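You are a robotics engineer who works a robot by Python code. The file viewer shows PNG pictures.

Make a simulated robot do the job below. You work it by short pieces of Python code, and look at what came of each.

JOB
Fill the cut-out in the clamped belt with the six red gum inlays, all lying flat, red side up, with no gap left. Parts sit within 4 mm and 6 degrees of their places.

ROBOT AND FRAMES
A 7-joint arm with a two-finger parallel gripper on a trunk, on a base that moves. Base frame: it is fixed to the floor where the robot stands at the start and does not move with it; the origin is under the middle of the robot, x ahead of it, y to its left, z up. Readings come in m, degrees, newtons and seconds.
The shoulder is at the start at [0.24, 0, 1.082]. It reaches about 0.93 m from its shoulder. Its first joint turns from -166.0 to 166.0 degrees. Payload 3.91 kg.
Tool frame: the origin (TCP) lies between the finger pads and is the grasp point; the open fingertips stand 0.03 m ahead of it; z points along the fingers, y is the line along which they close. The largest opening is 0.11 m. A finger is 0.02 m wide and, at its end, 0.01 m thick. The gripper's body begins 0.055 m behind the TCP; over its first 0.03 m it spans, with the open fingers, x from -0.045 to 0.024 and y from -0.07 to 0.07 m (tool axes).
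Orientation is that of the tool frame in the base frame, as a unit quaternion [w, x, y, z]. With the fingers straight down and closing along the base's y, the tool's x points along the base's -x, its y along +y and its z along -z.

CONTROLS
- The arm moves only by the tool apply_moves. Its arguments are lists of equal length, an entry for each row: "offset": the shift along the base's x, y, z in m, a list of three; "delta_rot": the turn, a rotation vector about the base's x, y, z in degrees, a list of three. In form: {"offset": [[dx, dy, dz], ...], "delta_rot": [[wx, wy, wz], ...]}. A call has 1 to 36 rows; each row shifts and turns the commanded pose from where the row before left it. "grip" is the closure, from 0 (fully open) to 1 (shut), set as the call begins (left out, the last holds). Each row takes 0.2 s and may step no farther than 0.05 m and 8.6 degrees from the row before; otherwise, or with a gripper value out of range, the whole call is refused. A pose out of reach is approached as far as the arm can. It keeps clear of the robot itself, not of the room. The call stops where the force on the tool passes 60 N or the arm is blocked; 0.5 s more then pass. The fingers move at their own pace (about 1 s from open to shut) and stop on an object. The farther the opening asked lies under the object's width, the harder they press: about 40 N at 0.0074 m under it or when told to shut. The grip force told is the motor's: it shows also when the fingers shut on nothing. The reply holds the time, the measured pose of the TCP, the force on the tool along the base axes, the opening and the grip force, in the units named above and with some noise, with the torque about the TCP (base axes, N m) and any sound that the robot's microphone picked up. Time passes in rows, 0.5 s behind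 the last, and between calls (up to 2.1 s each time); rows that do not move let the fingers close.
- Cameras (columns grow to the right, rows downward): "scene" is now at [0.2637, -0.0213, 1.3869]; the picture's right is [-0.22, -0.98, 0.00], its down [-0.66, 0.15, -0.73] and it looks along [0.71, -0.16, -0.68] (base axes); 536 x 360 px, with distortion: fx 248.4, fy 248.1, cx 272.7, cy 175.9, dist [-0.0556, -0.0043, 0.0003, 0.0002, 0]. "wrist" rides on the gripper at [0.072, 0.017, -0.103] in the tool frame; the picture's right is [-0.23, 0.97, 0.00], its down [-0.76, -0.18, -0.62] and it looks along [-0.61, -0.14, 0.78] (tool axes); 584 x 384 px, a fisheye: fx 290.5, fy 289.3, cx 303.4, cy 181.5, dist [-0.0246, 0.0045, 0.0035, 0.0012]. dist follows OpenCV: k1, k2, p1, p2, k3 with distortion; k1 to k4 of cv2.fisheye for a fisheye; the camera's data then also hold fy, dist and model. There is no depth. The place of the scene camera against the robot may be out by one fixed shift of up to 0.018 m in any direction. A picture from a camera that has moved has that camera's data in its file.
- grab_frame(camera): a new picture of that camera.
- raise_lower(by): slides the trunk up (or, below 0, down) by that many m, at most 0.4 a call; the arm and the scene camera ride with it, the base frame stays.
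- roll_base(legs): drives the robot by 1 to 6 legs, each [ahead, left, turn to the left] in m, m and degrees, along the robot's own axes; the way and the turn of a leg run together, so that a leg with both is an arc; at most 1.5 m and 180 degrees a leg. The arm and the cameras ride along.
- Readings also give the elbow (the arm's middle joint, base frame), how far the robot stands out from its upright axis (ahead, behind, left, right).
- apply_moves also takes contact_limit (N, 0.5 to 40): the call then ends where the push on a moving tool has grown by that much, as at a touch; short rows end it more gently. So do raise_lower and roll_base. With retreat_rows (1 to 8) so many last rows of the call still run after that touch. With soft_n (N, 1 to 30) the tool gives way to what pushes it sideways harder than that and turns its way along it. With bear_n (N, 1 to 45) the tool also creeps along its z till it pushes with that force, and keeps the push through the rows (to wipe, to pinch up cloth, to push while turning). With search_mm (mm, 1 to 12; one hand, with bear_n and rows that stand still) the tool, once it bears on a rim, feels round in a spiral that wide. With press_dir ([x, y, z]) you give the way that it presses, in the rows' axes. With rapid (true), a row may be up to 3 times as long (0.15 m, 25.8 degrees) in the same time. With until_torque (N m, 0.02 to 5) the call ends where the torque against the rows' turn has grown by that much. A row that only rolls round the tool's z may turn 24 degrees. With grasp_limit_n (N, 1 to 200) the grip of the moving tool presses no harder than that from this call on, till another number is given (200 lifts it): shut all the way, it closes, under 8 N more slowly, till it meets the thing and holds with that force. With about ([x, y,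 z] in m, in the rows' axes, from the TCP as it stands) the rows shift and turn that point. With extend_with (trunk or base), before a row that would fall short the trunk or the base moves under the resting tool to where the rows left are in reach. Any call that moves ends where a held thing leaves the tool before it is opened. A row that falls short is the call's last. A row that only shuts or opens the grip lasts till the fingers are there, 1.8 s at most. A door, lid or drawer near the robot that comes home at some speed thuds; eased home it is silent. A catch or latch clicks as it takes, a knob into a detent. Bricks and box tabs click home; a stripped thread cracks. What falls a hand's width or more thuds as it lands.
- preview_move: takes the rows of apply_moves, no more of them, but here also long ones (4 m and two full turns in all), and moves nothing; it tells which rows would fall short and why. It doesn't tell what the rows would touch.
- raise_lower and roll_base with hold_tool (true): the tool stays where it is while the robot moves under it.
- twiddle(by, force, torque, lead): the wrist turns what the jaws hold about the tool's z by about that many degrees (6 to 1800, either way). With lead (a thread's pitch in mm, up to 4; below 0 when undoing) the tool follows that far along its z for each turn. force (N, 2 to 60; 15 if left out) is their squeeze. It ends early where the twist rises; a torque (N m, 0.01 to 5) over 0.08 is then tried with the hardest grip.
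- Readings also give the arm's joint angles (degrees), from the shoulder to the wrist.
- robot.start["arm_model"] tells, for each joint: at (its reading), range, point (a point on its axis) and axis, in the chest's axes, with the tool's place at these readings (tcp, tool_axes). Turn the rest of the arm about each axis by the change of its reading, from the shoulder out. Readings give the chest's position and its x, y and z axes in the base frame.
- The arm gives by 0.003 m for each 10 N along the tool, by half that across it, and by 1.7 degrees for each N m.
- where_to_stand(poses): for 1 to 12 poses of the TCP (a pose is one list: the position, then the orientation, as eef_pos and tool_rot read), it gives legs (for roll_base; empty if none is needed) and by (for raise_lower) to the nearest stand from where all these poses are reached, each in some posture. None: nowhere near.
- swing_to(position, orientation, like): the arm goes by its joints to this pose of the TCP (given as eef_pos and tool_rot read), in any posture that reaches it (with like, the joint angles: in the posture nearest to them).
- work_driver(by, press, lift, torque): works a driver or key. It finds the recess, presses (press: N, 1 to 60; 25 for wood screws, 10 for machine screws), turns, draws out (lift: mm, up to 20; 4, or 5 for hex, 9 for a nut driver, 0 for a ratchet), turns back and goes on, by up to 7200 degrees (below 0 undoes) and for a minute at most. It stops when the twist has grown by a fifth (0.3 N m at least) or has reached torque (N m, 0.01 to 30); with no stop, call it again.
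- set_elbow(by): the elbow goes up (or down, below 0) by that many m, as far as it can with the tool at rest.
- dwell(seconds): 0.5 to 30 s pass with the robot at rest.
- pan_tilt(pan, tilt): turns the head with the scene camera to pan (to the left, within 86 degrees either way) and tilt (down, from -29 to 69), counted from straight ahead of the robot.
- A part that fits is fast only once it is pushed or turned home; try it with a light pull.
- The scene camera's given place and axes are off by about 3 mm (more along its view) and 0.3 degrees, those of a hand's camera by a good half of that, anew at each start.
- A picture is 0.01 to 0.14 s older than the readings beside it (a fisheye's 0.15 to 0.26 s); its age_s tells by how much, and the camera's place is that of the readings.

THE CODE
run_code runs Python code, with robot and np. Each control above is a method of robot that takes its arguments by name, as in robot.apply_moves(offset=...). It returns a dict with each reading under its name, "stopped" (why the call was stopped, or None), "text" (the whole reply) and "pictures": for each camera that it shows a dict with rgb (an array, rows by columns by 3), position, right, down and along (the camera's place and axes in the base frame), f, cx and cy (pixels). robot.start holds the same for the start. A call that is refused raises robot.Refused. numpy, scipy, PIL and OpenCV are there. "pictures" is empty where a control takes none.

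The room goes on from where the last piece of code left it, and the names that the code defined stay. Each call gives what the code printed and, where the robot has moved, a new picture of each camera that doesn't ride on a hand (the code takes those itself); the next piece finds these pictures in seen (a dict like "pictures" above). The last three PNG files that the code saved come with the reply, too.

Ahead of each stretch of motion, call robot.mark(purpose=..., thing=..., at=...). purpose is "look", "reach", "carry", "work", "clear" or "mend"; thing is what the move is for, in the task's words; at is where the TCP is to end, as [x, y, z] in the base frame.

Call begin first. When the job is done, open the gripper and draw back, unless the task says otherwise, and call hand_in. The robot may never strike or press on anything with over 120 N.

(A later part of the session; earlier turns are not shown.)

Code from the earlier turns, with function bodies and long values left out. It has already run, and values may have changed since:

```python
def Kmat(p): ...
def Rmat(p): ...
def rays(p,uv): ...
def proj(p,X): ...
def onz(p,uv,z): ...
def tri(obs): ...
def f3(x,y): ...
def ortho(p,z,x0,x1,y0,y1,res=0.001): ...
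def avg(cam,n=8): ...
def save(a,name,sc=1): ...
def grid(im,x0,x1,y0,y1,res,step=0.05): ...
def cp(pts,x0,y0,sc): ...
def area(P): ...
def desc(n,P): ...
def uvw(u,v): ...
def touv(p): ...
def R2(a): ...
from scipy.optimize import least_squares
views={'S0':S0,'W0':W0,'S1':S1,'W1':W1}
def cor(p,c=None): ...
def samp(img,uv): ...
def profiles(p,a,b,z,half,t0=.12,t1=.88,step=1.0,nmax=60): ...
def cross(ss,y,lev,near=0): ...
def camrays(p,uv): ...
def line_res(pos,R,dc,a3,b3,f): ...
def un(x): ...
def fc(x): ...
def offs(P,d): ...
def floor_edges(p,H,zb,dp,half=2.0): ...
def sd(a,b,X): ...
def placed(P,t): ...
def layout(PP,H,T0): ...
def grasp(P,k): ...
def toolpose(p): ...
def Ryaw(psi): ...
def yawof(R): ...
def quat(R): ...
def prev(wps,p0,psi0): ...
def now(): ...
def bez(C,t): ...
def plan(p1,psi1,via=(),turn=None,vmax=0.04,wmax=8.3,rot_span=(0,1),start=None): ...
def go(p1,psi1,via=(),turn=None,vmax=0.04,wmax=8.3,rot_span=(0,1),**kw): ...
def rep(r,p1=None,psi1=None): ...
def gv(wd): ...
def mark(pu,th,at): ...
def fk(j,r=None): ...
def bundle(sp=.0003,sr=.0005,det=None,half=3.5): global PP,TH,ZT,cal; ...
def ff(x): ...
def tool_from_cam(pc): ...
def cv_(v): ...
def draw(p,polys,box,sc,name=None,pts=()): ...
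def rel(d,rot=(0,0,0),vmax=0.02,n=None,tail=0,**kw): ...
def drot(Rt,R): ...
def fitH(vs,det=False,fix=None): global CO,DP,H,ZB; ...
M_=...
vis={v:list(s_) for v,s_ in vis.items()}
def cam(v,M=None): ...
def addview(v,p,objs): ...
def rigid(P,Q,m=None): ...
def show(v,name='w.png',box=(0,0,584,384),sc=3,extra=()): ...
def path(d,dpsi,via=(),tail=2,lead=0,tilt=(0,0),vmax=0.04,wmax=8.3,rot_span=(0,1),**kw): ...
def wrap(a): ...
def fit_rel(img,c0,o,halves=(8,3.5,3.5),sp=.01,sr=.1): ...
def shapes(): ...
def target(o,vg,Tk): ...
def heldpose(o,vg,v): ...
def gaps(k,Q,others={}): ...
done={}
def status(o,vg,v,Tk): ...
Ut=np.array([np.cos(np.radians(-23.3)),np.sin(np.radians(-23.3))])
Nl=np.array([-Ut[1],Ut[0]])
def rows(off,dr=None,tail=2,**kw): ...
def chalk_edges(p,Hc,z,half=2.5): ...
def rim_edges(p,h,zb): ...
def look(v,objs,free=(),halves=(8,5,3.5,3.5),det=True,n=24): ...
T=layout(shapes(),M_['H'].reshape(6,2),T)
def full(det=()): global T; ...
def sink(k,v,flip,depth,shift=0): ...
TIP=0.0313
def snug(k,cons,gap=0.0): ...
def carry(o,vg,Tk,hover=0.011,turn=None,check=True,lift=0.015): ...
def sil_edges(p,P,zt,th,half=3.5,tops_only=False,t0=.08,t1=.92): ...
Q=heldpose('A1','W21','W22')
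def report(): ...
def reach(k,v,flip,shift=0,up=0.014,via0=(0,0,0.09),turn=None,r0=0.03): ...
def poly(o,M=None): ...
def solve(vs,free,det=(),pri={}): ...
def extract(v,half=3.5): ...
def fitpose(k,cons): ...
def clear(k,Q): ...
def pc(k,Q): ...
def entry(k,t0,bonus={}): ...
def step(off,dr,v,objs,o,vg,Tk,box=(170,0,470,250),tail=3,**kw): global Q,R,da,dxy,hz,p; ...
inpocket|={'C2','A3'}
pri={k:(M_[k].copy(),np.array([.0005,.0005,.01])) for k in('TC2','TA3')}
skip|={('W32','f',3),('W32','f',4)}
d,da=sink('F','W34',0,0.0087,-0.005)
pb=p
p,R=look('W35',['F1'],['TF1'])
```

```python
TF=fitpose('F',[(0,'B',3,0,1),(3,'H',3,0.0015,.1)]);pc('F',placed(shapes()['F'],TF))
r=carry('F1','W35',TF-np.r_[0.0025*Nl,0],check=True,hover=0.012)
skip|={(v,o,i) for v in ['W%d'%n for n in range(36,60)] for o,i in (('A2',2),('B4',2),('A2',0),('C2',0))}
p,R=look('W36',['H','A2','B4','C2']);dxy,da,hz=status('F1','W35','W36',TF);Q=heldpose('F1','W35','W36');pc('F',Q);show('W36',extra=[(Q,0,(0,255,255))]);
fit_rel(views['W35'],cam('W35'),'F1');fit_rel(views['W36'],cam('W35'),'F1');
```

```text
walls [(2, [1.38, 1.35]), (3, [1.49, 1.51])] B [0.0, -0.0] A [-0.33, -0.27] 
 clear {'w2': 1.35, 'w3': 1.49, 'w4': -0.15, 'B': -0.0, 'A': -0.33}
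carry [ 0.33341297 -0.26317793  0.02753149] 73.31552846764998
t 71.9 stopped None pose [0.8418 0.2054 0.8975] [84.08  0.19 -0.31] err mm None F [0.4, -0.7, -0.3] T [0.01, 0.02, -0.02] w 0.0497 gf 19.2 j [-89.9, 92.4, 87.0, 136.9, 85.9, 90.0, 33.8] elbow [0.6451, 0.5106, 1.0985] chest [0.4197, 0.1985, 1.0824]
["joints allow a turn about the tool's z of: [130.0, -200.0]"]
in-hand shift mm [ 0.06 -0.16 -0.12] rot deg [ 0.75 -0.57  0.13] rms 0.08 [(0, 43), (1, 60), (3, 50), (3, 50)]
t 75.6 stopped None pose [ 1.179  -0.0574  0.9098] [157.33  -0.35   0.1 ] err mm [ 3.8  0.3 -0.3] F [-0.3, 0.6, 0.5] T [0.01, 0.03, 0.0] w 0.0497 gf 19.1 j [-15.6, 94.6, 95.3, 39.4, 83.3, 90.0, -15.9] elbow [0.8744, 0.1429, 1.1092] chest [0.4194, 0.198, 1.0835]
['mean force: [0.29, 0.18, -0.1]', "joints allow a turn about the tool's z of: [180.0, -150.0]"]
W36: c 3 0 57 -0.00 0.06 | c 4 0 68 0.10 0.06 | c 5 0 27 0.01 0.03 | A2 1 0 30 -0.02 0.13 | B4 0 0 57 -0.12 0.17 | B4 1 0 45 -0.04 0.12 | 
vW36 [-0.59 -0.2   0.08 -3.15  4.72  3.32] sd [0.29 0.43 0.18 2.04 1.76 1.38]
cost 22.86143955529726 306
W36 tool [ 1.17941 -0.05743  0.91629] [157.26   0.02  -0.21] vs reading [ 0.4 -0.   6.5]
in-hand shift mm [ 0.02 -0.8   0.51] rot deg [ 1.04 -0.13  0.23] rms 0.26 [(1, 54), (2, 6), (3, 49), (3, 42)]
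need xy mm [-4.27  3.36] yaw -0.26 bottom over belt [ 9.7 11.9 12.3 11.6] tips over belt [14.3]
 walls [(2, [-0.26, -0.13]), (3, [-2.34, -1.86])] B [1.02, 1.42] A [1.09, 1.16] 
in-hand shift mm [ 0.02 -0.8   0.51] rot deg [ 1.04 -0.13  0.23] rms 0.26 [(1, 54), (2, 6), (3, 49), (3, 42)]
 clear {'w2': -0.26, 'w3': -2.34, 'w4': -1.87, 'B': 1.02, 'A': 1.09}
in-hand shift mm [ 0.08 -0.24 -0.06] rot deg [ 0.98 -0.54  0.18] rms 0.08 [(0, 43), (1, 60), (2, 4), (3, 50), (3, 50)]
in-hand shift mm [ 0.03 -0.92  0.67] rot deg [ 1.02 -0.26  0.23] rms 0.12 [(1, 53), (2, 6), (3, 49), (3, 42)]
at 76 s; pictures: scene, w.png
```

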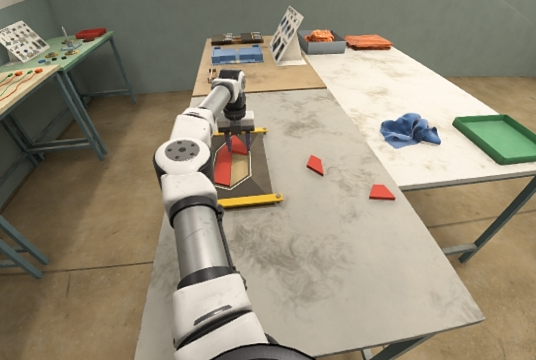

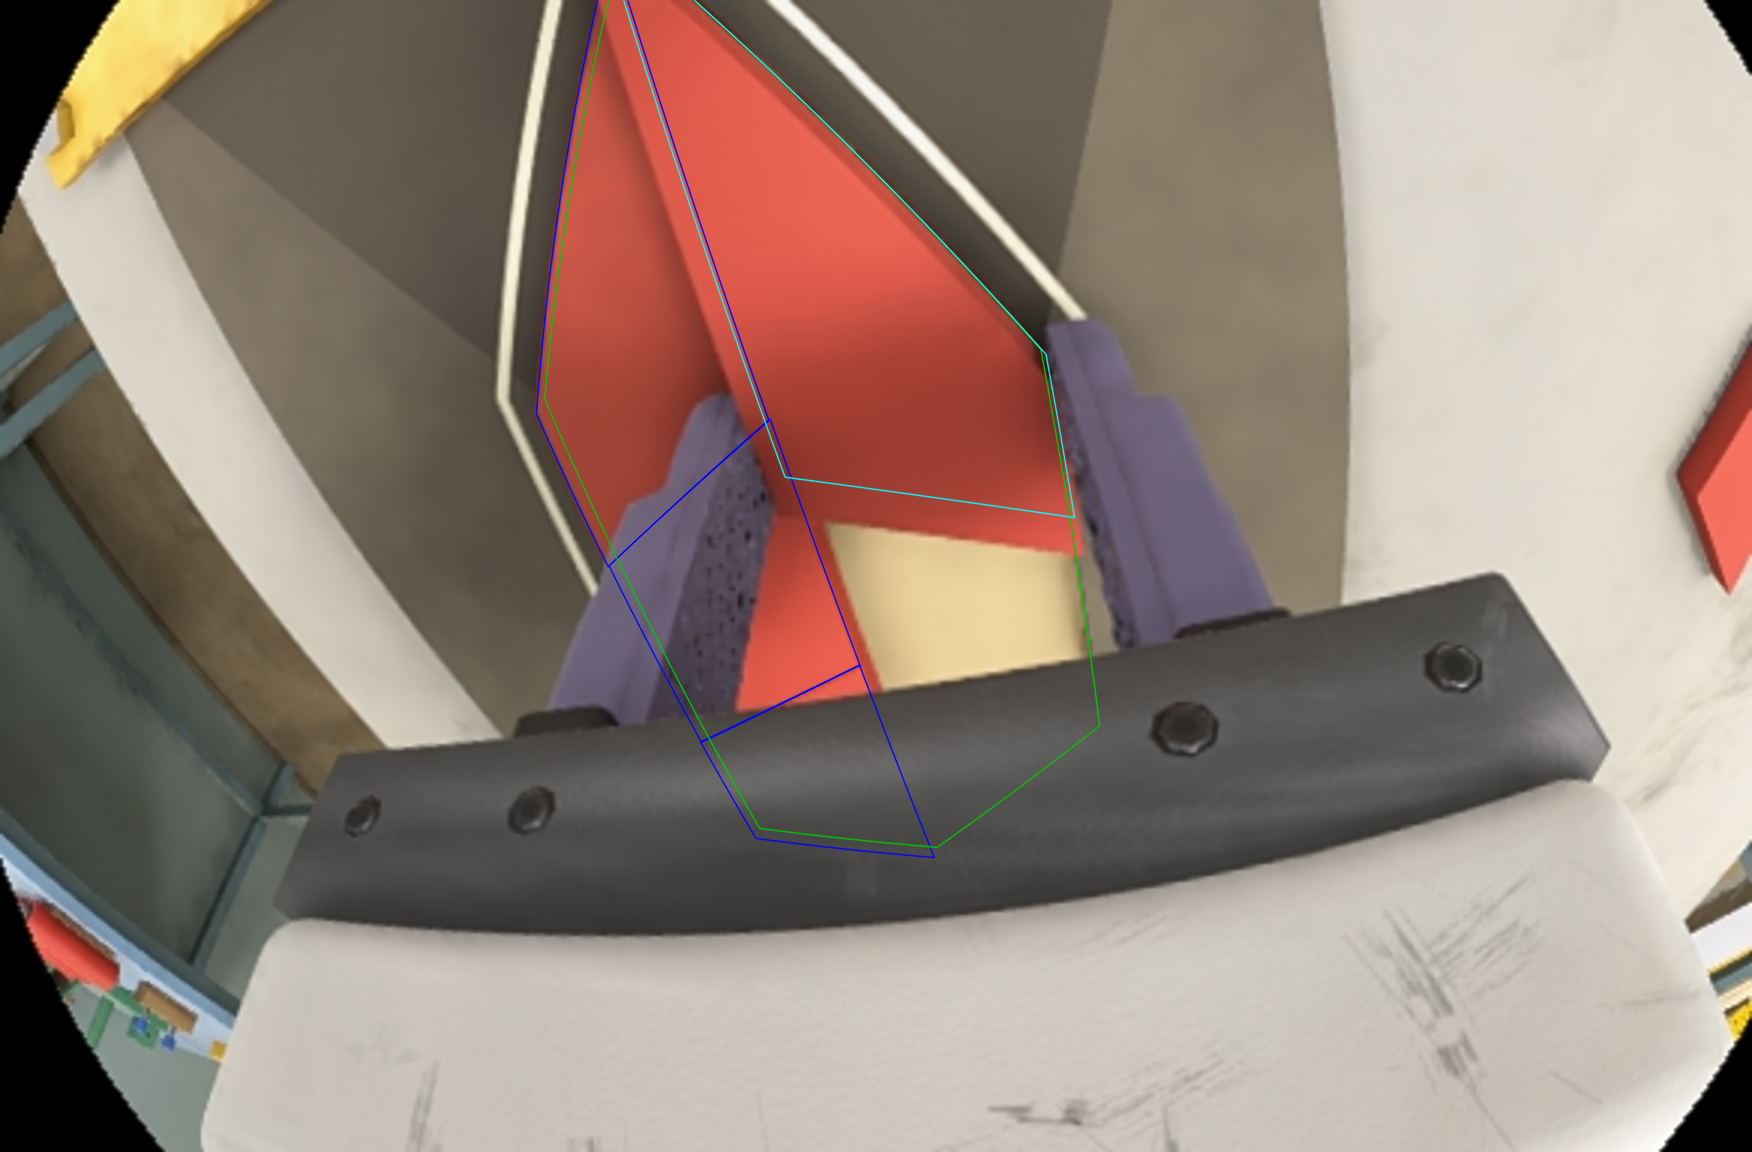

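```python
def heldpose(o,vg,v,quiet=False):
    c=dict(cam(vg));c['rgb']=views[v]['rgb'];P,z=poly(o);th=M_['TH'][0];x=np.zeros(3);g=grasp(P,o[0])[0];Rc=Rmat(c)
    mv=lambda x:(P-g)@R2(x[2]).T+g+x[:2]
    for hf in (6,3.5):
        Pn=mv(x);E=[(i,low,camrays(c,pts),sd(Pn[i],Pn[(i+1)%4],c['position'][:2])>0.01) for i,low,pts in sil_edges(c,Pn,z,th,hf)]
        def f(x,det=False):
            r=[x/[.0002,.0002,.005]]
            for i,low,dc,visb in E:
                Pn=offs(mv(x),M_['BV'][1] if low else M_['BV'][0] if visb else 0)
                e_=line_res(c['position'],Rc,dc,np.r_[Pn[i],z-th*low],np.r_[Pn[(i+1)%4],z-th*low],290.5)-M_['bias'][0]
                if det: print(i,low,len(dc),'%.2f'%np.median(e_),end=' | ')
                r.append(e_/(.6 if low or visb else .3))
            return np.concatenate(r)
        x=least_squares(f,x,x_scale=.001,loss='cauchy').x
    if not quiet: print(' in hand',(x[:2]*1000).round(2),np.degrees(x[2]).round(2),end=' ');f(x,True);print()
    cn=cam(v);return ((np.c_[mv(x),[z-th]*4]-c['position'])@Rc)@Rmat(cn).T+cn['position']
vis['W36']+=['E'];extract('W36',5);solve(['W36'],['vW36']);extract('W36');full(['W36'])
TF=fitpose('F',[(0,'B',3,0,1),(0,'A',1,0,.3),(3,'H',3,0.0018,.1)]);pc('F',placed(shapes()['F'],TF))
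dxy,da,hz=status('F1','W35','W36',TF)
```

```text
W36: c 3 0 57 0.00 0.06 | c 4 0 68 0.01 0.04 | c 5 0 27 0.01 0.03 | A2 1 0 31 0.07 0.13 | B4 0 0 57 -0.00 0.09 | B4 1 0 45 -0.02 0.11 | E 0 1 30 0.05 0.13 | E 0 0 25 -0.13 0.12 | E 1 0 5 0.05 0.05 | E 3 1 41 0.06 0.14 | E 3 0 24 -0.43 0.06 | 
calW [ 0.89  2.42 -0.07  1.33 -0.9   0.27] sd [0.29 1.49 1.89 0.68 0.86 0.95]
calS [-7.59  2.05 -3.12 -3.36 -0.79  4.17] sd [0.85 1.87 1.79 1.06 1.26 1.06]
ZT [867.32] sd [2.4]
TH [12.] sd [0.03]
H [1082.48   68.   1043.22   29.64 1066.86  -38.31 1168.01  -79.58 1271.12  -68.6  1217.56    3.69] sd [0.3  0.3  0.28 0.28 0.28 0.28 0.34 0.33 0.41 0.39 0.36 0.36]
ZB [870.81] sd [2.4]
CO [9.3] sd [0.04]
bias [24.1  49.55 25.93 44.63] sd [13.91 46.5  13.23 39.32]
BV [ 0.13 -0.14] sd [0.03 0.02]
PR [4.6] sd [0.07]
vW36 [ 0.41  0.48  0.56  1.74 -0.59  1.64] sd [0.38 0.41 0.3  1.48 0.81 0.8 ]
cost 1023.5614833526656 18950
gaps wall/join mm [0.36096643 0.48085837] rms 0.09 max 0.21
{'ZT': array([0.86732]), 'TH': array([0.012]), 'ZB': array([0.87081]), 'CO': array([0.0093])} proud {'B': np.float64(4.6), 'A': np.float64(4.6), 'C': np.float64(4.6)}
B walls [(4, [-0.02, -0.01]), (5, [-0.31, -0.29])] A [0.14, 0.17] 
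A walls [(5, [0.11, 0.12])] B [0.17, 0.14] C [-0.32, -0.25] 
C walls [(5, [-0.1, -0.14]), (0, [1.4, 1.31])] A [-0.25, -0.32] 
 walls [(2, [1.45, 1.3]), (3, [1.94, 1.68])] B [0.04, 0.03] A [-0.31, -0.3] 
 clear {'w2': 1.3, 'w3': 1.68, 'w4': 0.73, 'B': 0.03, 'A': -0.31}
 in hand [-0.11 -0.05] -0.03 1 0 54 0.02 | 2 0 6 -0.07 | 3 1 49 0.19 | 3 0 44 -0.14 | 
need xy mm [-4.4   3.69] yaw -0.04 bottom over belt [11.4 11.1 10.8 10.9] tips over belt [14.1]
 walls [(2, [-0.32, -0.45]), (3, [-2.21, -2.39])] B [1.62, 1.67] A [1.33, 1.35]
at 76 s; pictures: none, as the robot has not moved
```

```python
mu=dxy@Ut;mn=dxy@Nl;print(mu,mn)
off=[[*(mu*.7*Ut-0.0005*Nl),-0.004],[*(mu*.3*Ut),-0.0046],[*(0.0004*Nl),-0.0002],[*((mn+0.0012)*Nl),0]]
r=step(off,[da],'W37',['H','B4','E'],'F1','W35',TF,box=(150,0,400,250))
```

```text
-0.005500338476398761 0.0016471635343743474
t 77.1 stopped None pose [ 1.1719 -0.0522  0.9007] [157.23  -0.17  -0.01] err mm None F [-1.2, -1.8, -1.3] T [-0.06, 0.05, 0.02] w 0.0497 gf 19.2 j [-18.3, 94.3, 95.3, 44.4, 83.3, 89.1, -18.2] elbow [0.8743, 0.1572, 1.1049] chest [0.4194, 0.1979, 1.0834]
['mean force: [-1.04, -1.14, -0.73]', "joints allow a turn about the tool's z of: [190.0, -150.0]"]
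W37 tool [ 1.17155 -0.05257  0.90848] [157.14  -0.31  -0.18] vs reading [-0.3 -0.3  7.8]
cmd [-3.97  4.7  -8.8 ] got [-7.33  4.86 -7.7 ]
 in hand [-0.1  -0.03] 0.06 1 0 55 0.00 | 2 0 6 -0.01 | 3 1 49 -0.03 | 3 0 47 0.02 | 
need xy mm [ 2.99 -1.16] yaw -0.12 bottom over belt [3.6 3.3 3.2 3.3] tips over belt [6.4]
 walls [(2, [1.32, 1.25]), (3, [3.38, 3.35])] B [-0.04, 0.14] A [-0.21, -0.14] 
 in hand [-0.1  -0.03] 0.06 1 0 55 0.00 | 2 0 6 -0.01 | 3 1 49 -0.03 | 3 0 47 0.02 | 
 clear {'w2': 1.25, 'w3': 3.35, 'w4': 2.3, 'B': -0.04, 'A': -0.21}
at 77 s; pictures: scene, w.png
```

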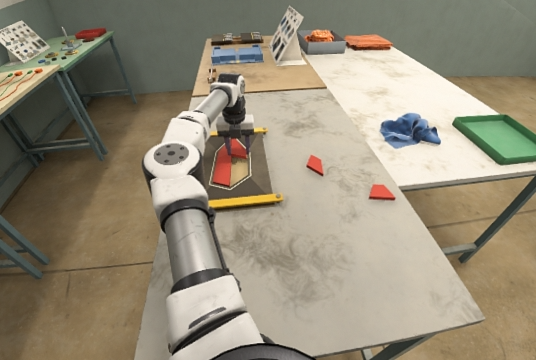

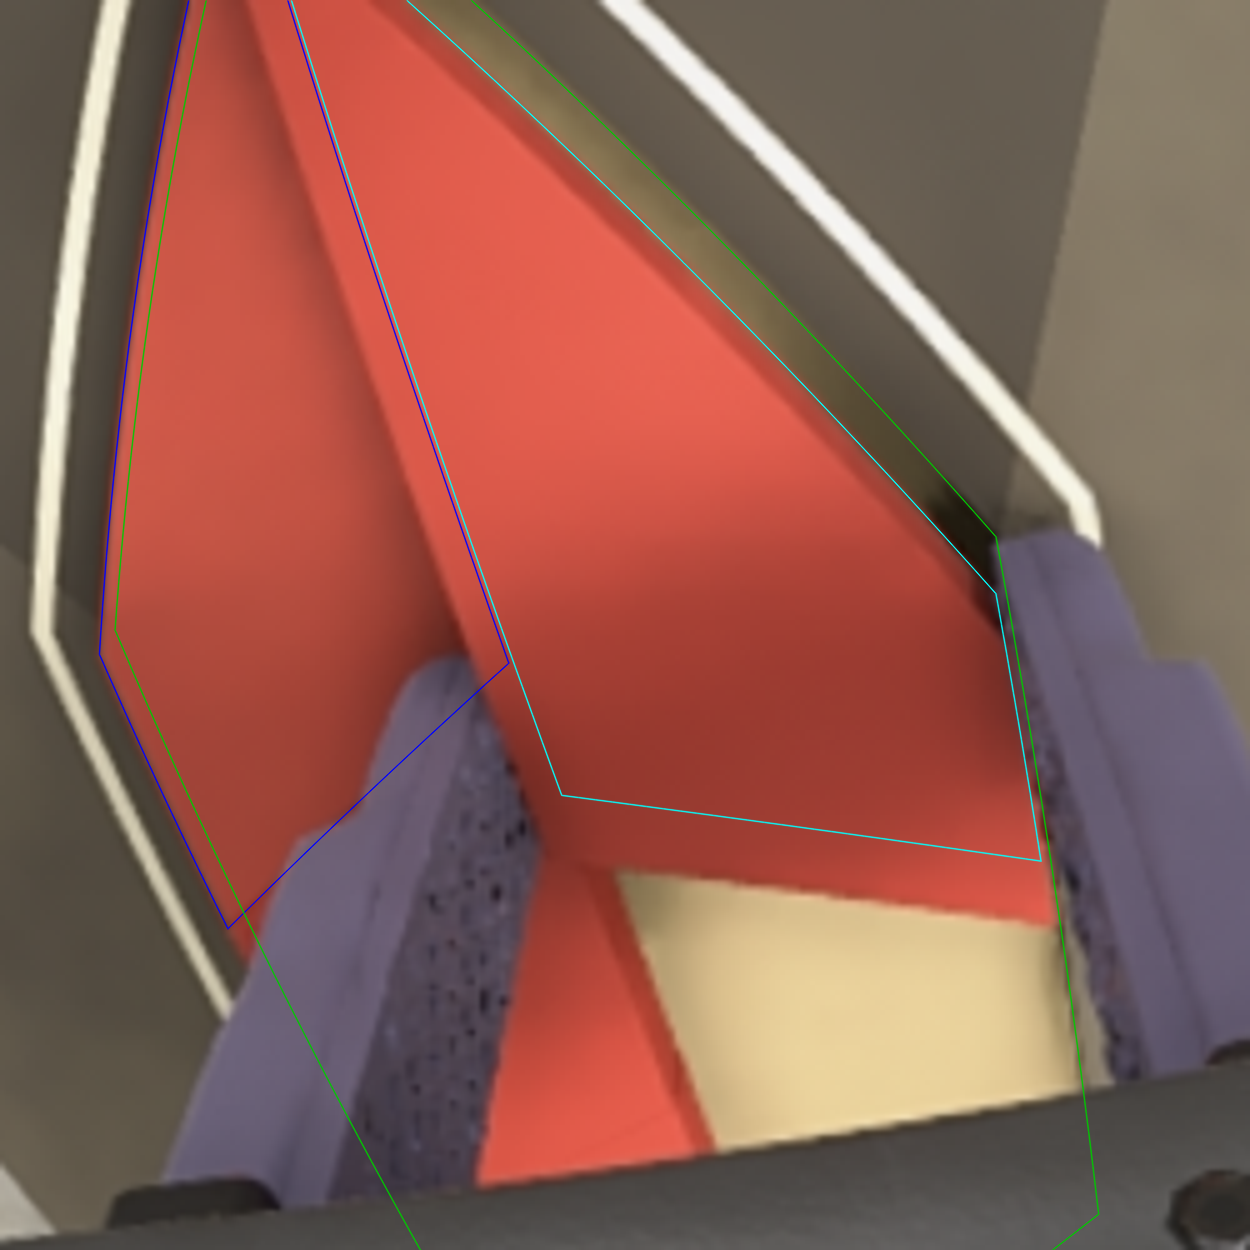

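```python
r=step([[*(0.0036*Ut+0.0001*Nl),-0.0016]],[da*.5],'W38',['H','B4','E'],'F1','W35',TF,box=(150,0,400,250))
```

```text
t 78.0 stopped None pose [ 1.174  -0.0539  0.9014] [157.41   0.13  -0.06] err mm None F [-3.6, -1.1, 0.4] T [-0.03, 0.16, 0.0] w 0.0497 gf 19.3 j [-17.3, 94.1, 95.4, 42.4, 83.3, 89.4, -17.3] elbow [0.8793, 0.1548, 1.1051] chest [0.4191, 0.1979, 1.0835]
['mean force: [-3.46, -0.95, 1.45]', "joints allow a turn about the tool's z of: [190.0, -150.0]"]
W38 tool [ 1.17396 -0.05361  0.90792] [157.24  -0.06  -0.17] vs reading [-0.1  0.3  6.5]
cmd [ 3.35 -1.33 -1.6 ] got [ 2.4  -1.04 -0.56]
 in hand [-0.15 -0.01] 0.09 1 0 55 0.00 | 2 0 7 0.10 | 3 1 47 -0.02 | 3 0 48 -0.02 | 
need xy mm [ 0.77 -0.09] yaw -0.24 bottom over belt [2.6 2.8 2.8 2.7] tips over belt [5.8]
 walls [(2, [1.1, 1.1]), (3, [2.06, 2.24])] B [-0.13, 0.24] A [-0.1, -0.02] 
 in hand [-0.15 -0.01] 0.09 1 0 55 0.00 | 2 0 7 0.10 | 3 1 47 -0.02 | 3 0 48 -0.02 | 
 clear {'w2': 1.1, 'w3': 2.06, 'w4': 1.02, 'B': -0.13, 'A': -0.1}
at 78 s; pictures: scene, w.png
```

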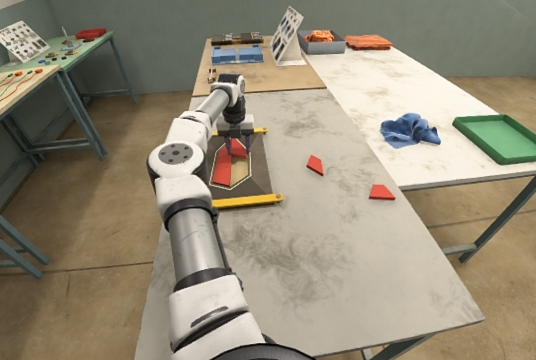

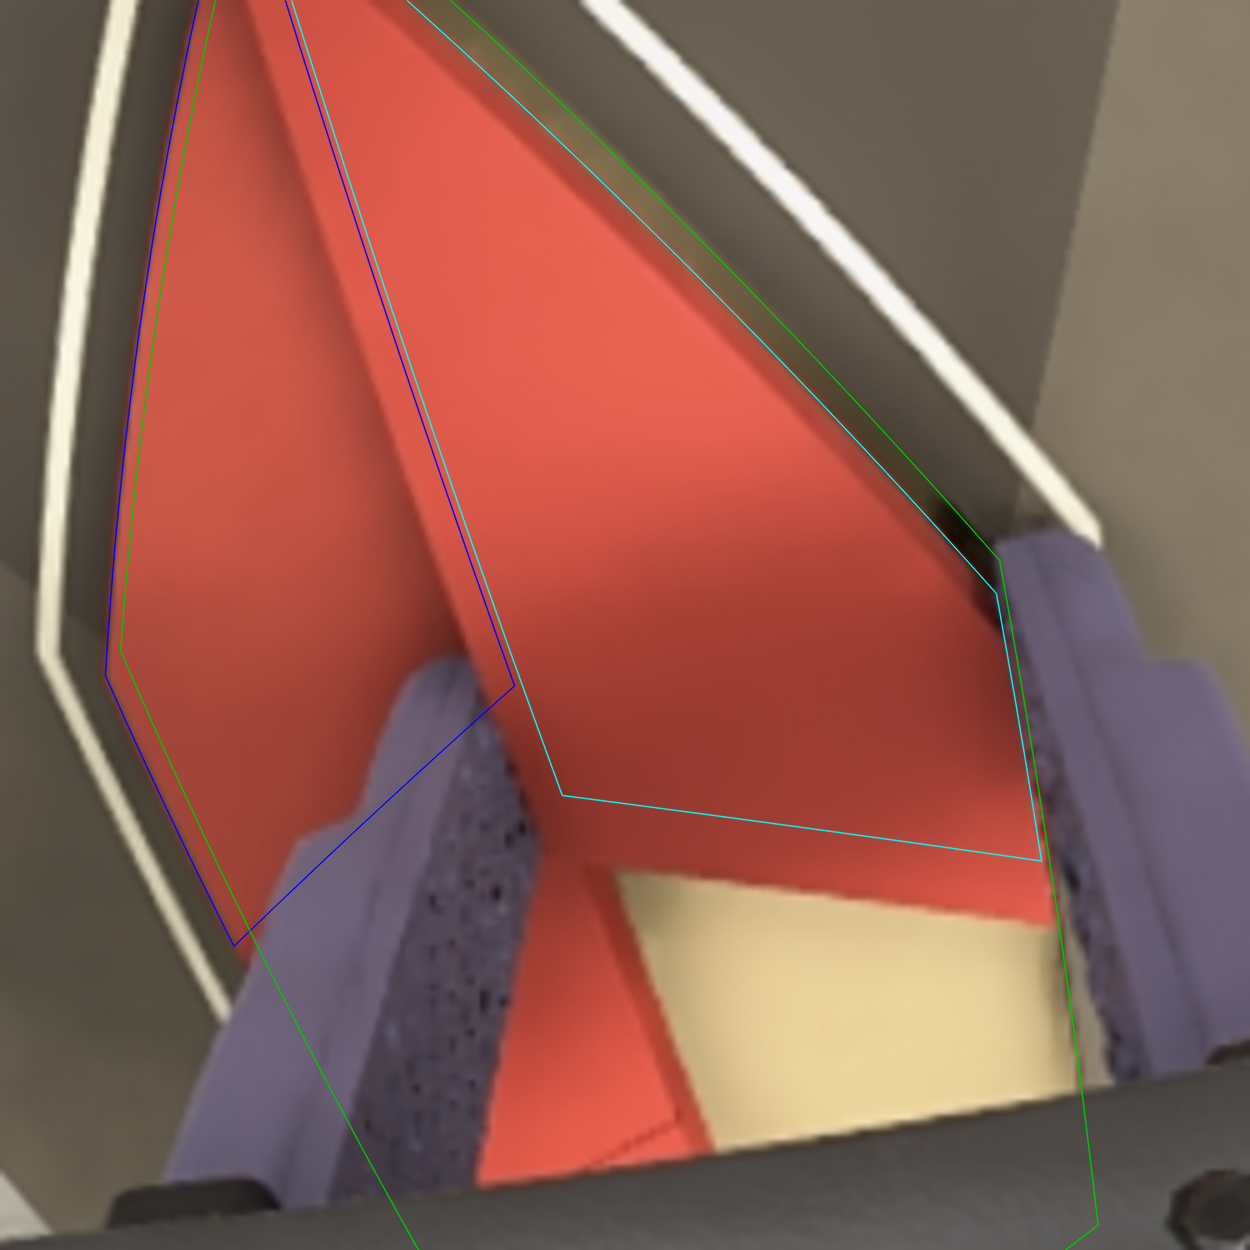

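```python
mark('clear','red gum inlay',now()[0])
r=rows([],tail=4,grip=gv(0.060))
M_['TF2']=np.r_[rigid(shapes()['F'],Q[:,:2]),(M_['ZB']+M_['PR'])];inpocket|={'F2'};skip|={('W39','F2',0),('W39','B4',3)}
p,R=look('W39',['H','E'],det=False);vis['W39']+=['F2','B4']
pri={'TF2':(M_['TF2'].copy(),np.array([.001,.001,.01,.003]))}
for hf in (6,3.5,3.5): extract('W39',hf);solve(['W39'],['vW39','TF2'],pri=pri)
solve(['W39'],['vW39','TF2'],pri=pri,det=['W39'])
done.update(F='F2');report();show('W39');save(views['W39']['rgb'][0:250,150:400],'c.png',5)
```

```text
t 79.8 stopped None pose [ 1.1753 -0.0545  0.9017] [157.28  -0.09   0.09] err mm None F [-0.3, 0.4, -0.5] T [0.02, -0.01, 0.01] w 0.0596 gf 0.0 j [-17.5, 94.1, 95.4, 42.8, 83.4, 89.2, -17.5] elbow [0.8792, 0.1553, 1.1044] chest [0.4194, 0.198, 1.0835]
['mean force: [-0.37, -0.14, -0.1]', "joints allow a turn about the tool's z of: [190.0, -150.0]"]
W39 tool [ 1.17411 -0.0537   0.90784] [157.17  -0.13  -0.22] vs reading [-1.2  0.8  6.2]
W39: c 3 0 50 0.02 0.07 | c 4 0 62 -0.08 0.04 | c 5 0 24 0.08 0.04 | E 0 1 30 0.03 0.11 | E 0 0 20 -0.09 0.07 | E 3 1 25 0.04 0.09 | E 3 0 10 -0.44 0.04 | F2 1 0 60 -0.00 0.12 | F2 2 0 45 0.02 0.43 | F2 3 0 50 -0.02 0.14 | B4 0 0 53 0.10 0.10 | B4 1 0 44 -0.01 0.08 | 
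vW39 [0.49 1.82 1.49 3.3  0.32 0.54] sd [0.12 0.28 0.04 1.42 0.37 0.45]
TF2 [1183.83  -58.69 1281.21  873.71] sd [0.47 0.12 1.33 0.61]
cost 48.35593787411837 499
B proud 4.60 walls [(4, [-0.02, -0.01]), (5, [-0.31, -0.29])] A [0.14, 0.17] F [0.86, 0.6] 
A proud 4.60 walls [(5, [0.11, 0.12])] B [0.17, 0.14] C [-0.32, -0.25] F [0.59, 0.52] 
C proud 4.60 walls [(5, [-0.1, -0.14]), (0, [1.4, 1.31])] A [-0.25, -0.32] 
F proud 2.90 walls [(2, [0.54, 0.51]), (3, [2.25, 2.31])] B [0.6, 0.86] A [0.52, 0.59]
at 80 s; pictures: scene, w.png, c.png
```

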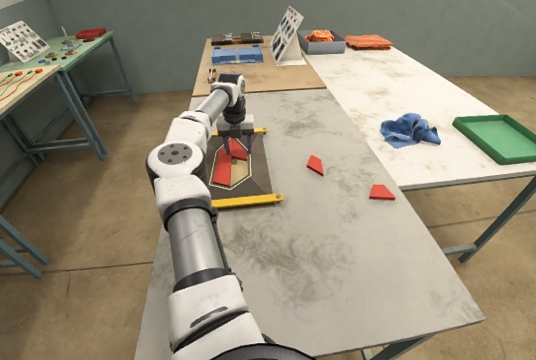

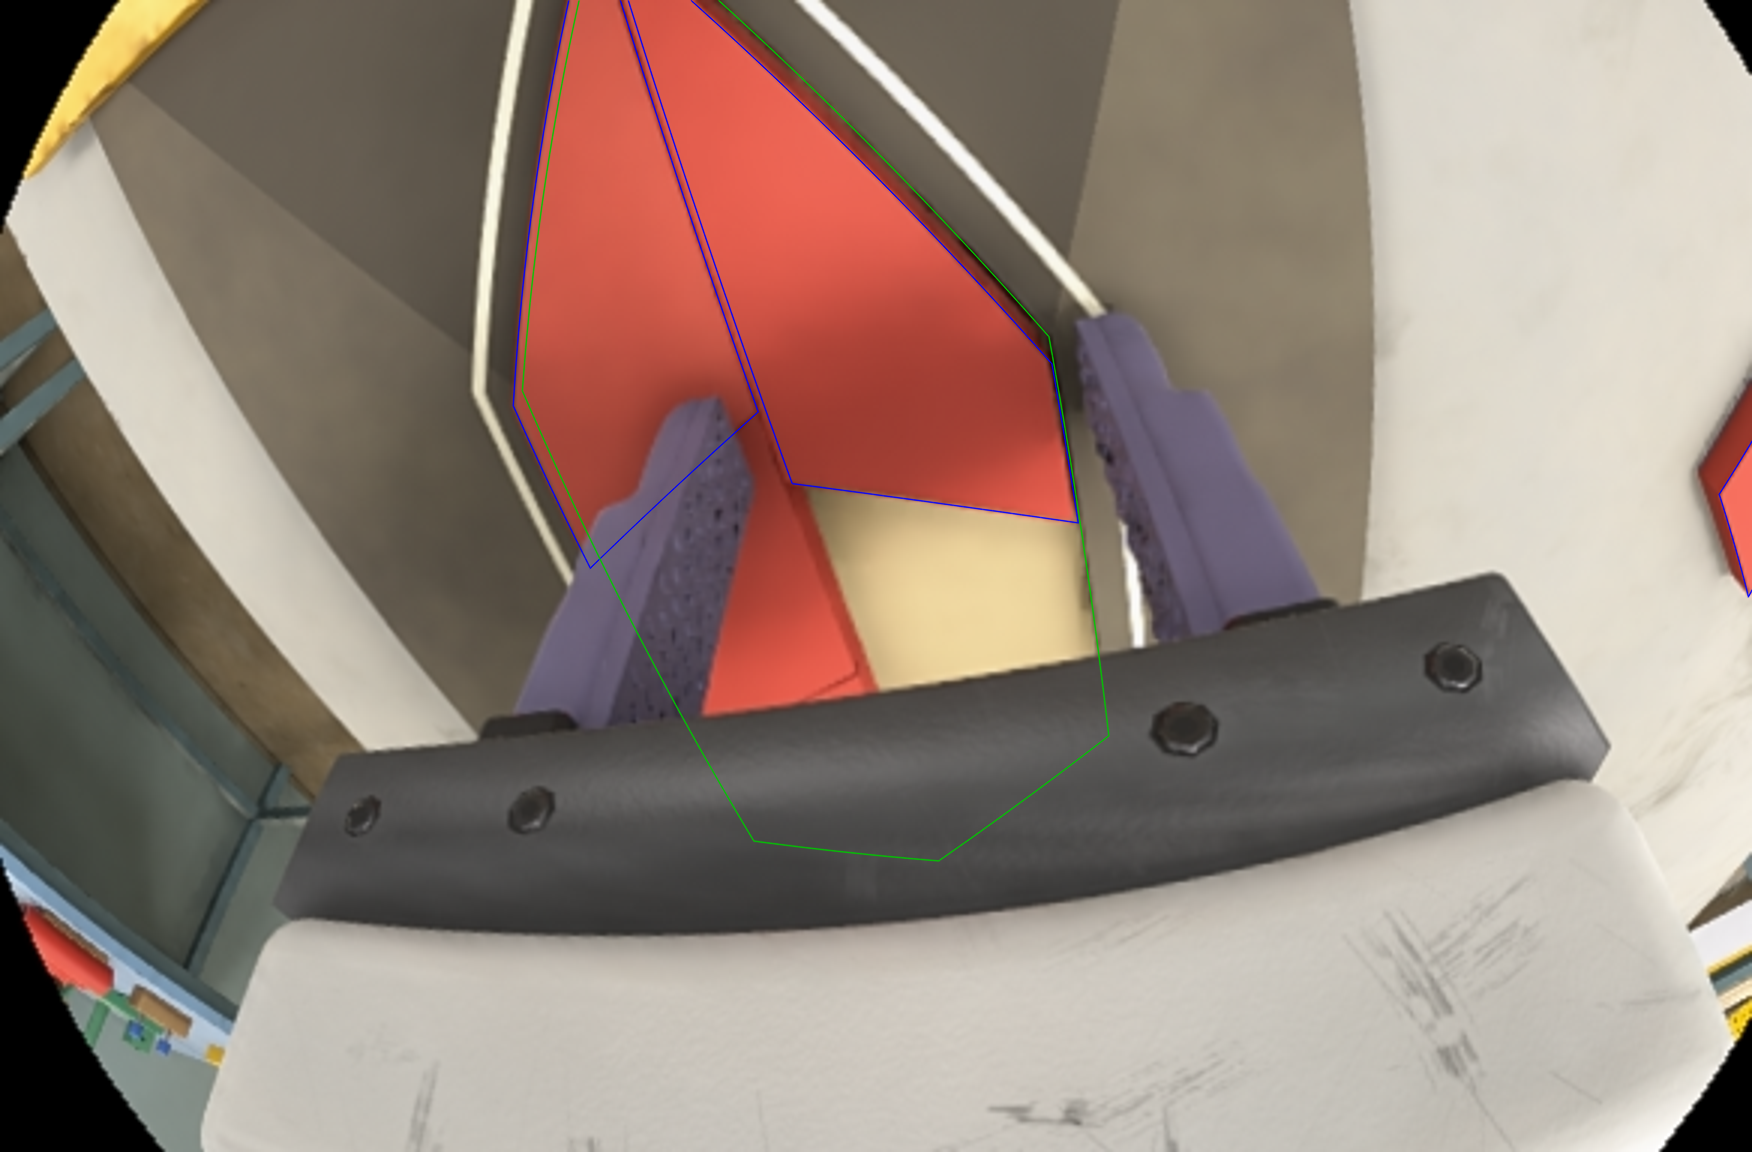

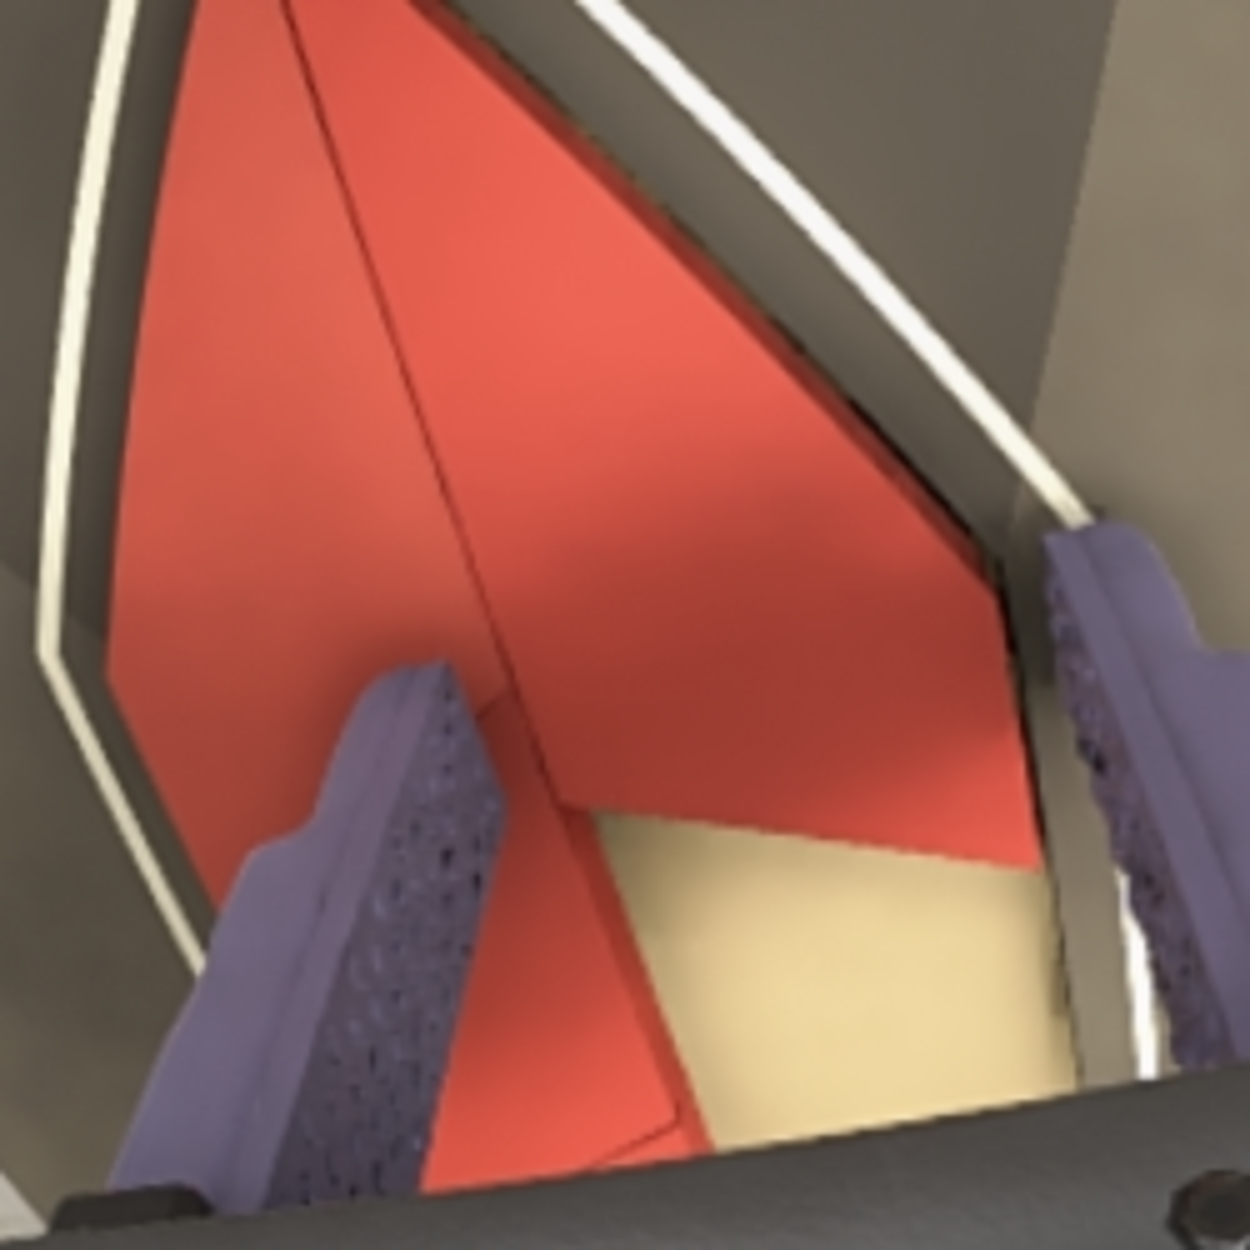

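```python
M_['TF2']=M_['TF2'][:3];extract('W39');solve(['W39'],['vW39','TF2'])
g,a,_,_=grasp(poly('D')[0],'D');gp,ap,_,_=grasp(placed(shapes()['D'],T['D']),'D')
pv=prev([([*g,.95],a+360),([*g,.884],a+360),([*gp,.92],ap),([*gp,.897],ap)],now()[0],157.3)['text'];print(pv);assert 'every row' in pv
r=reach('D','W39',0)
p,R=look('W40',['D','E'],det=True);addview('S40',avg('scene'),['E','H'])
for hf in (5,3.5): extract('S40',hf);solve(['S40'],['vS40'])
full(['W40']);desc('D',shapes()['D']);show('W40');d,da=sink('D','W40',0,0.0075)
```

```text
every row is in reach
reach [-0.34867164 -0.29825097 -0.00342074] 80.76377457846377
t 83.5 stopped None pose [ 0.8274 -0.3485  0.8975] [-122.2     0.03    0.1 ] err mm [ 0.8  4.2 -0.7] F [0.0, 0.3, -0.4] T [0.01, -0.03, 0.02] w 0.0697 gf 0.0 j [6.4, 100.6, 100.7, 76.9, 77.1, 82.4, -154.3] elbow [0.8354, 0.0114, 1.1451] chest [0.4194, 0.198, 1.0835]
['mean force: [0.31, 0.16, -0.14]', "joints allow a turn about the tool's z of: [320.0, -20.0]"]
W40: D 0 0 60 0.04 0.10 | D 1 0 60 -0.11 0.12 | D 2 0 43 0.15 0.11 | D 3 1 60 -0.09 0.11 | D 3 0 13 -0.04 0.22 | 
vW40 [ -0.38  -2.13   0.05 -12.16   2.72   1.69] sd [0.35 0.33 0.08 1.98 2.08 1.27]
cost 35.9670284457941 258
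W40 tool [ 0.82781 -0.34768  0.90367] [-122.26    0.26   -0.57] vs reading [0.4 0.9 6.1]
W40: D 0 0 60 -0.00 0.07 | D 1 0 60 -0.02 0.07 | D 2 0 43 0.00 0.06 | D 3 1 60 -0.00 0.11 | D 3 0 13 -0.17 0.22 | 
calW [ 0.94  2.57 -0.22  1.54 -1.    0.51] sd [0.27 1.49 1.89 0.65 0.81 0.89]
calS [-7.74  2.09 -3.26 -3.13 -0.56  4.14] sd [0.83 1.86 1.78 1.02 1.21 1.  ]
ZT [867.49] sd [2.4]
TH [12.02] sd [0.03]
H [1082.59   68.02 1043.31   29.65 1066.96  -38.32 1168.12  -79.65 1271.31  -68.72 1217.73    3.67] sd [0.28 0.29 0.26 0.26 0.26 0.26 0.31 0.3  0.38 0.36 0.34 0.34]
ZB [870.96] sd [2.4]
CO [9.31] sd [0.04]
bias [24.04 47.94 23.   44.44] sd [13.73 46.51 13.01 38.68]
BV [ 0.11 -0.15] sd [0.03 0.02]
PR [4.58] sd [0.06]
vW40 [ 0.37 -0.42 -0.11 -2.49 -0.85  1.27] sd [0.62 0.56 0.45 2.51 2.57 2.12]
cost 1107.7752201930498 20469
gaps wall/join mm [0.25095054 0.6412969 ] rms 0.07 max 0.17
{'ZT': array([0.86749]), 'TH': array([0.01202]), 'ZB': array([0.87096]), 'CO': array([0.00931])} proud {'B': np.float64(4.58), 'A': np.float64(4.58), 'C': np.float64(4.58), 'F': np.float64(4.58)}
B walls [(4, [-0.19, -0.05]), (5, [-0.32, -0.26])] A [0.13, 0.22] F [0.77, 0.46] 
A walls [(5, [0.11, 0.11])] B [0.22, 0.13] C [-0.25, -0.2] F [0.53, 0.43] 
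C walls [(5, [-0.1, -0.14]), (0, [1.39, 1.3])] A [-0.2, -0.25] 
F walls [(2, [0.66, 0.75]), (3, [1.83, 2.06])] B [0.46, 0.77] A [0.43, 0.53] 
D c [ 0.8251 -0.3525] area 2729 L [74.8 56.4 31.4 55.1] dir [-122.8   -9.2   58.3  125.1] ang [ 67.9  66.3 112.5 113.3]
to go [ -2.6   -4.18 -13.08] 0.15
at 84 s; pictures: scene, w.png
```

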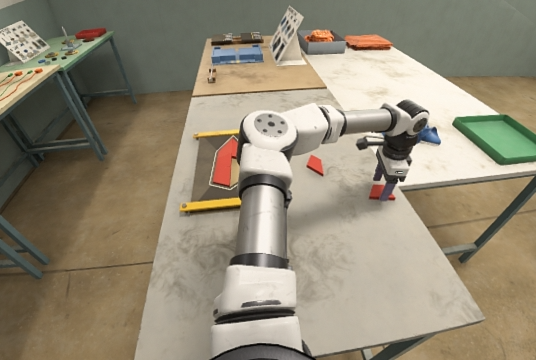

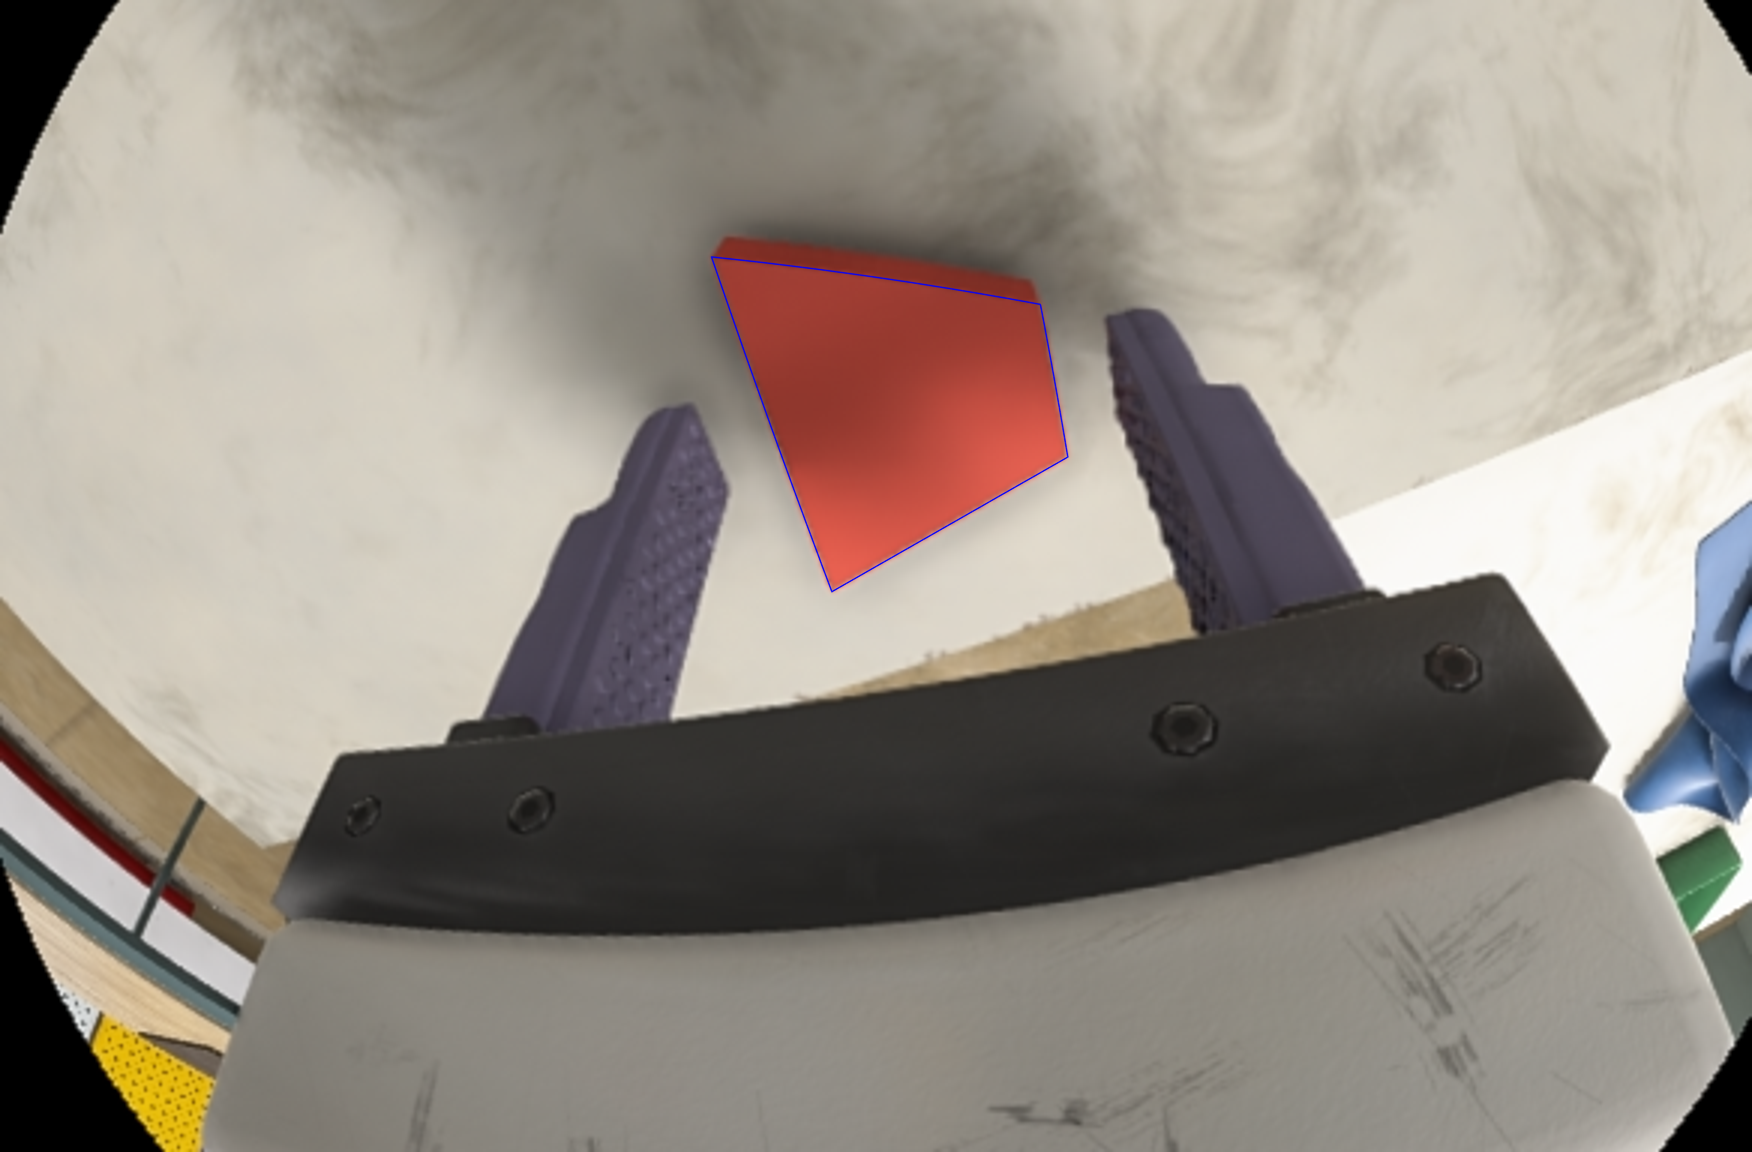

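```python
pb=tool_from_cam(cam('W40'))[0];d=d*[.4,.4,1]+[0,0,0.0025]
r=rel(d,[0,0,da*.5],vmax=.012,tail=2)
p,R=look('W41',['D'],det=False);print('cmd',d*1000,'got',(p-pb)*1000);d,da=sink('D','W41',0,0.0073);pb=p
r=rows([d],[da],tail=6,grip=1.0,grasp_limit_n=20)
M_['TD1']=np.r_[shapes()['D'].mean(0),0.];p,R=look('W42',['D1'],['TD1']);show('W42');print('cmd',d*1000,'got',(p-pb)*1000,'depth',M_['ZT']-p[2]+TIP,grasp(poly('D1')[0],'D'))
```

```text
t 84.6 stopped None pose [ 0.8248 -0.3525  0.8871] [-121.66    0.11    0.23] err mm [-1.5 -2.3  0.1] F [-0.1, 0.5, 0.2] T [0.0, 0.0, 0.04] w 0.0697 gf 0.1 j [7.1, 99.8, 101.4, 76.4, 77.6, 81.6, -155.0] elbow [0.831, 0.004, 1.1387] chest [0.4194, 0.198, 1.0835]
['mean force: [0.16, 0.18, 0.01]', "joints allow a turn about the tool's z of: [320.0, -20.0]"]
W41 tool [ 0.82589 -0.35139  0.89399] [-121.91    0.02   -0.04] vs reading [1.1 1.1 6.9]
cmd [ -1.04029795  -1.67280518 -10.57515012] got [ -1.96173008  -3.24749957 -10.37053646]
to go [-0.64 -0.93 -2.5 ] -0.33
t 86.1 stopped None pose [ 0.8246 -0.3545  0.8849] [-122.16    0.17    0.17] err mm None F [-0.2, 0.6, -0.3] T [-0.02, 0.01, 0.02] w 0.0507 gf 17.7 j [7.3, 99.6, 101.5, 76.2, 77.8, 81.5, -154.5] elbow [0.8344, 0.0044, 1.1355] chest [0.4194, 0.198, 1.0835]
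['mean force: [0.21, -0.16, -0.24]', "joints allow a turn about the tool's z of: [320.0, -20.0]"]
W42: D1 0 0 36 -0.00 0.07 | D1 1 0 60 -0.01 0.05 | D1 3 1 60 0.02 0.10 | D1 3 0 18 -0.14 0.18 | 
vW42 [ 0.01  0.06 -0.07 -1.16 -0.36 -0.28] sd [1.2  0.95 0.77 2.09 2.82 2.89]
TD1 [ 824.32 -353.99    4.07] sd [1.23 1.26 3.22]
cost 7.713613761240725 196
W42 tool [ 0.82465 -0.35413  0.8919 ] [-122.27    0.08    0.1 ] vs reading [0.1 0.4 7. ]
cmd [-0.63901478 -0.93451339 -2.50461366] got [-1.24802518 -2.7412713  -2.09346787] depth [0.00688885] (array([ 0.8244319 , -0.35380633]), np.float64(-122.00404844278819), np.float64(0.05137630511331064), np.float64(0.031432535697584335))
at 86 s; pictures: scene, w.png
```

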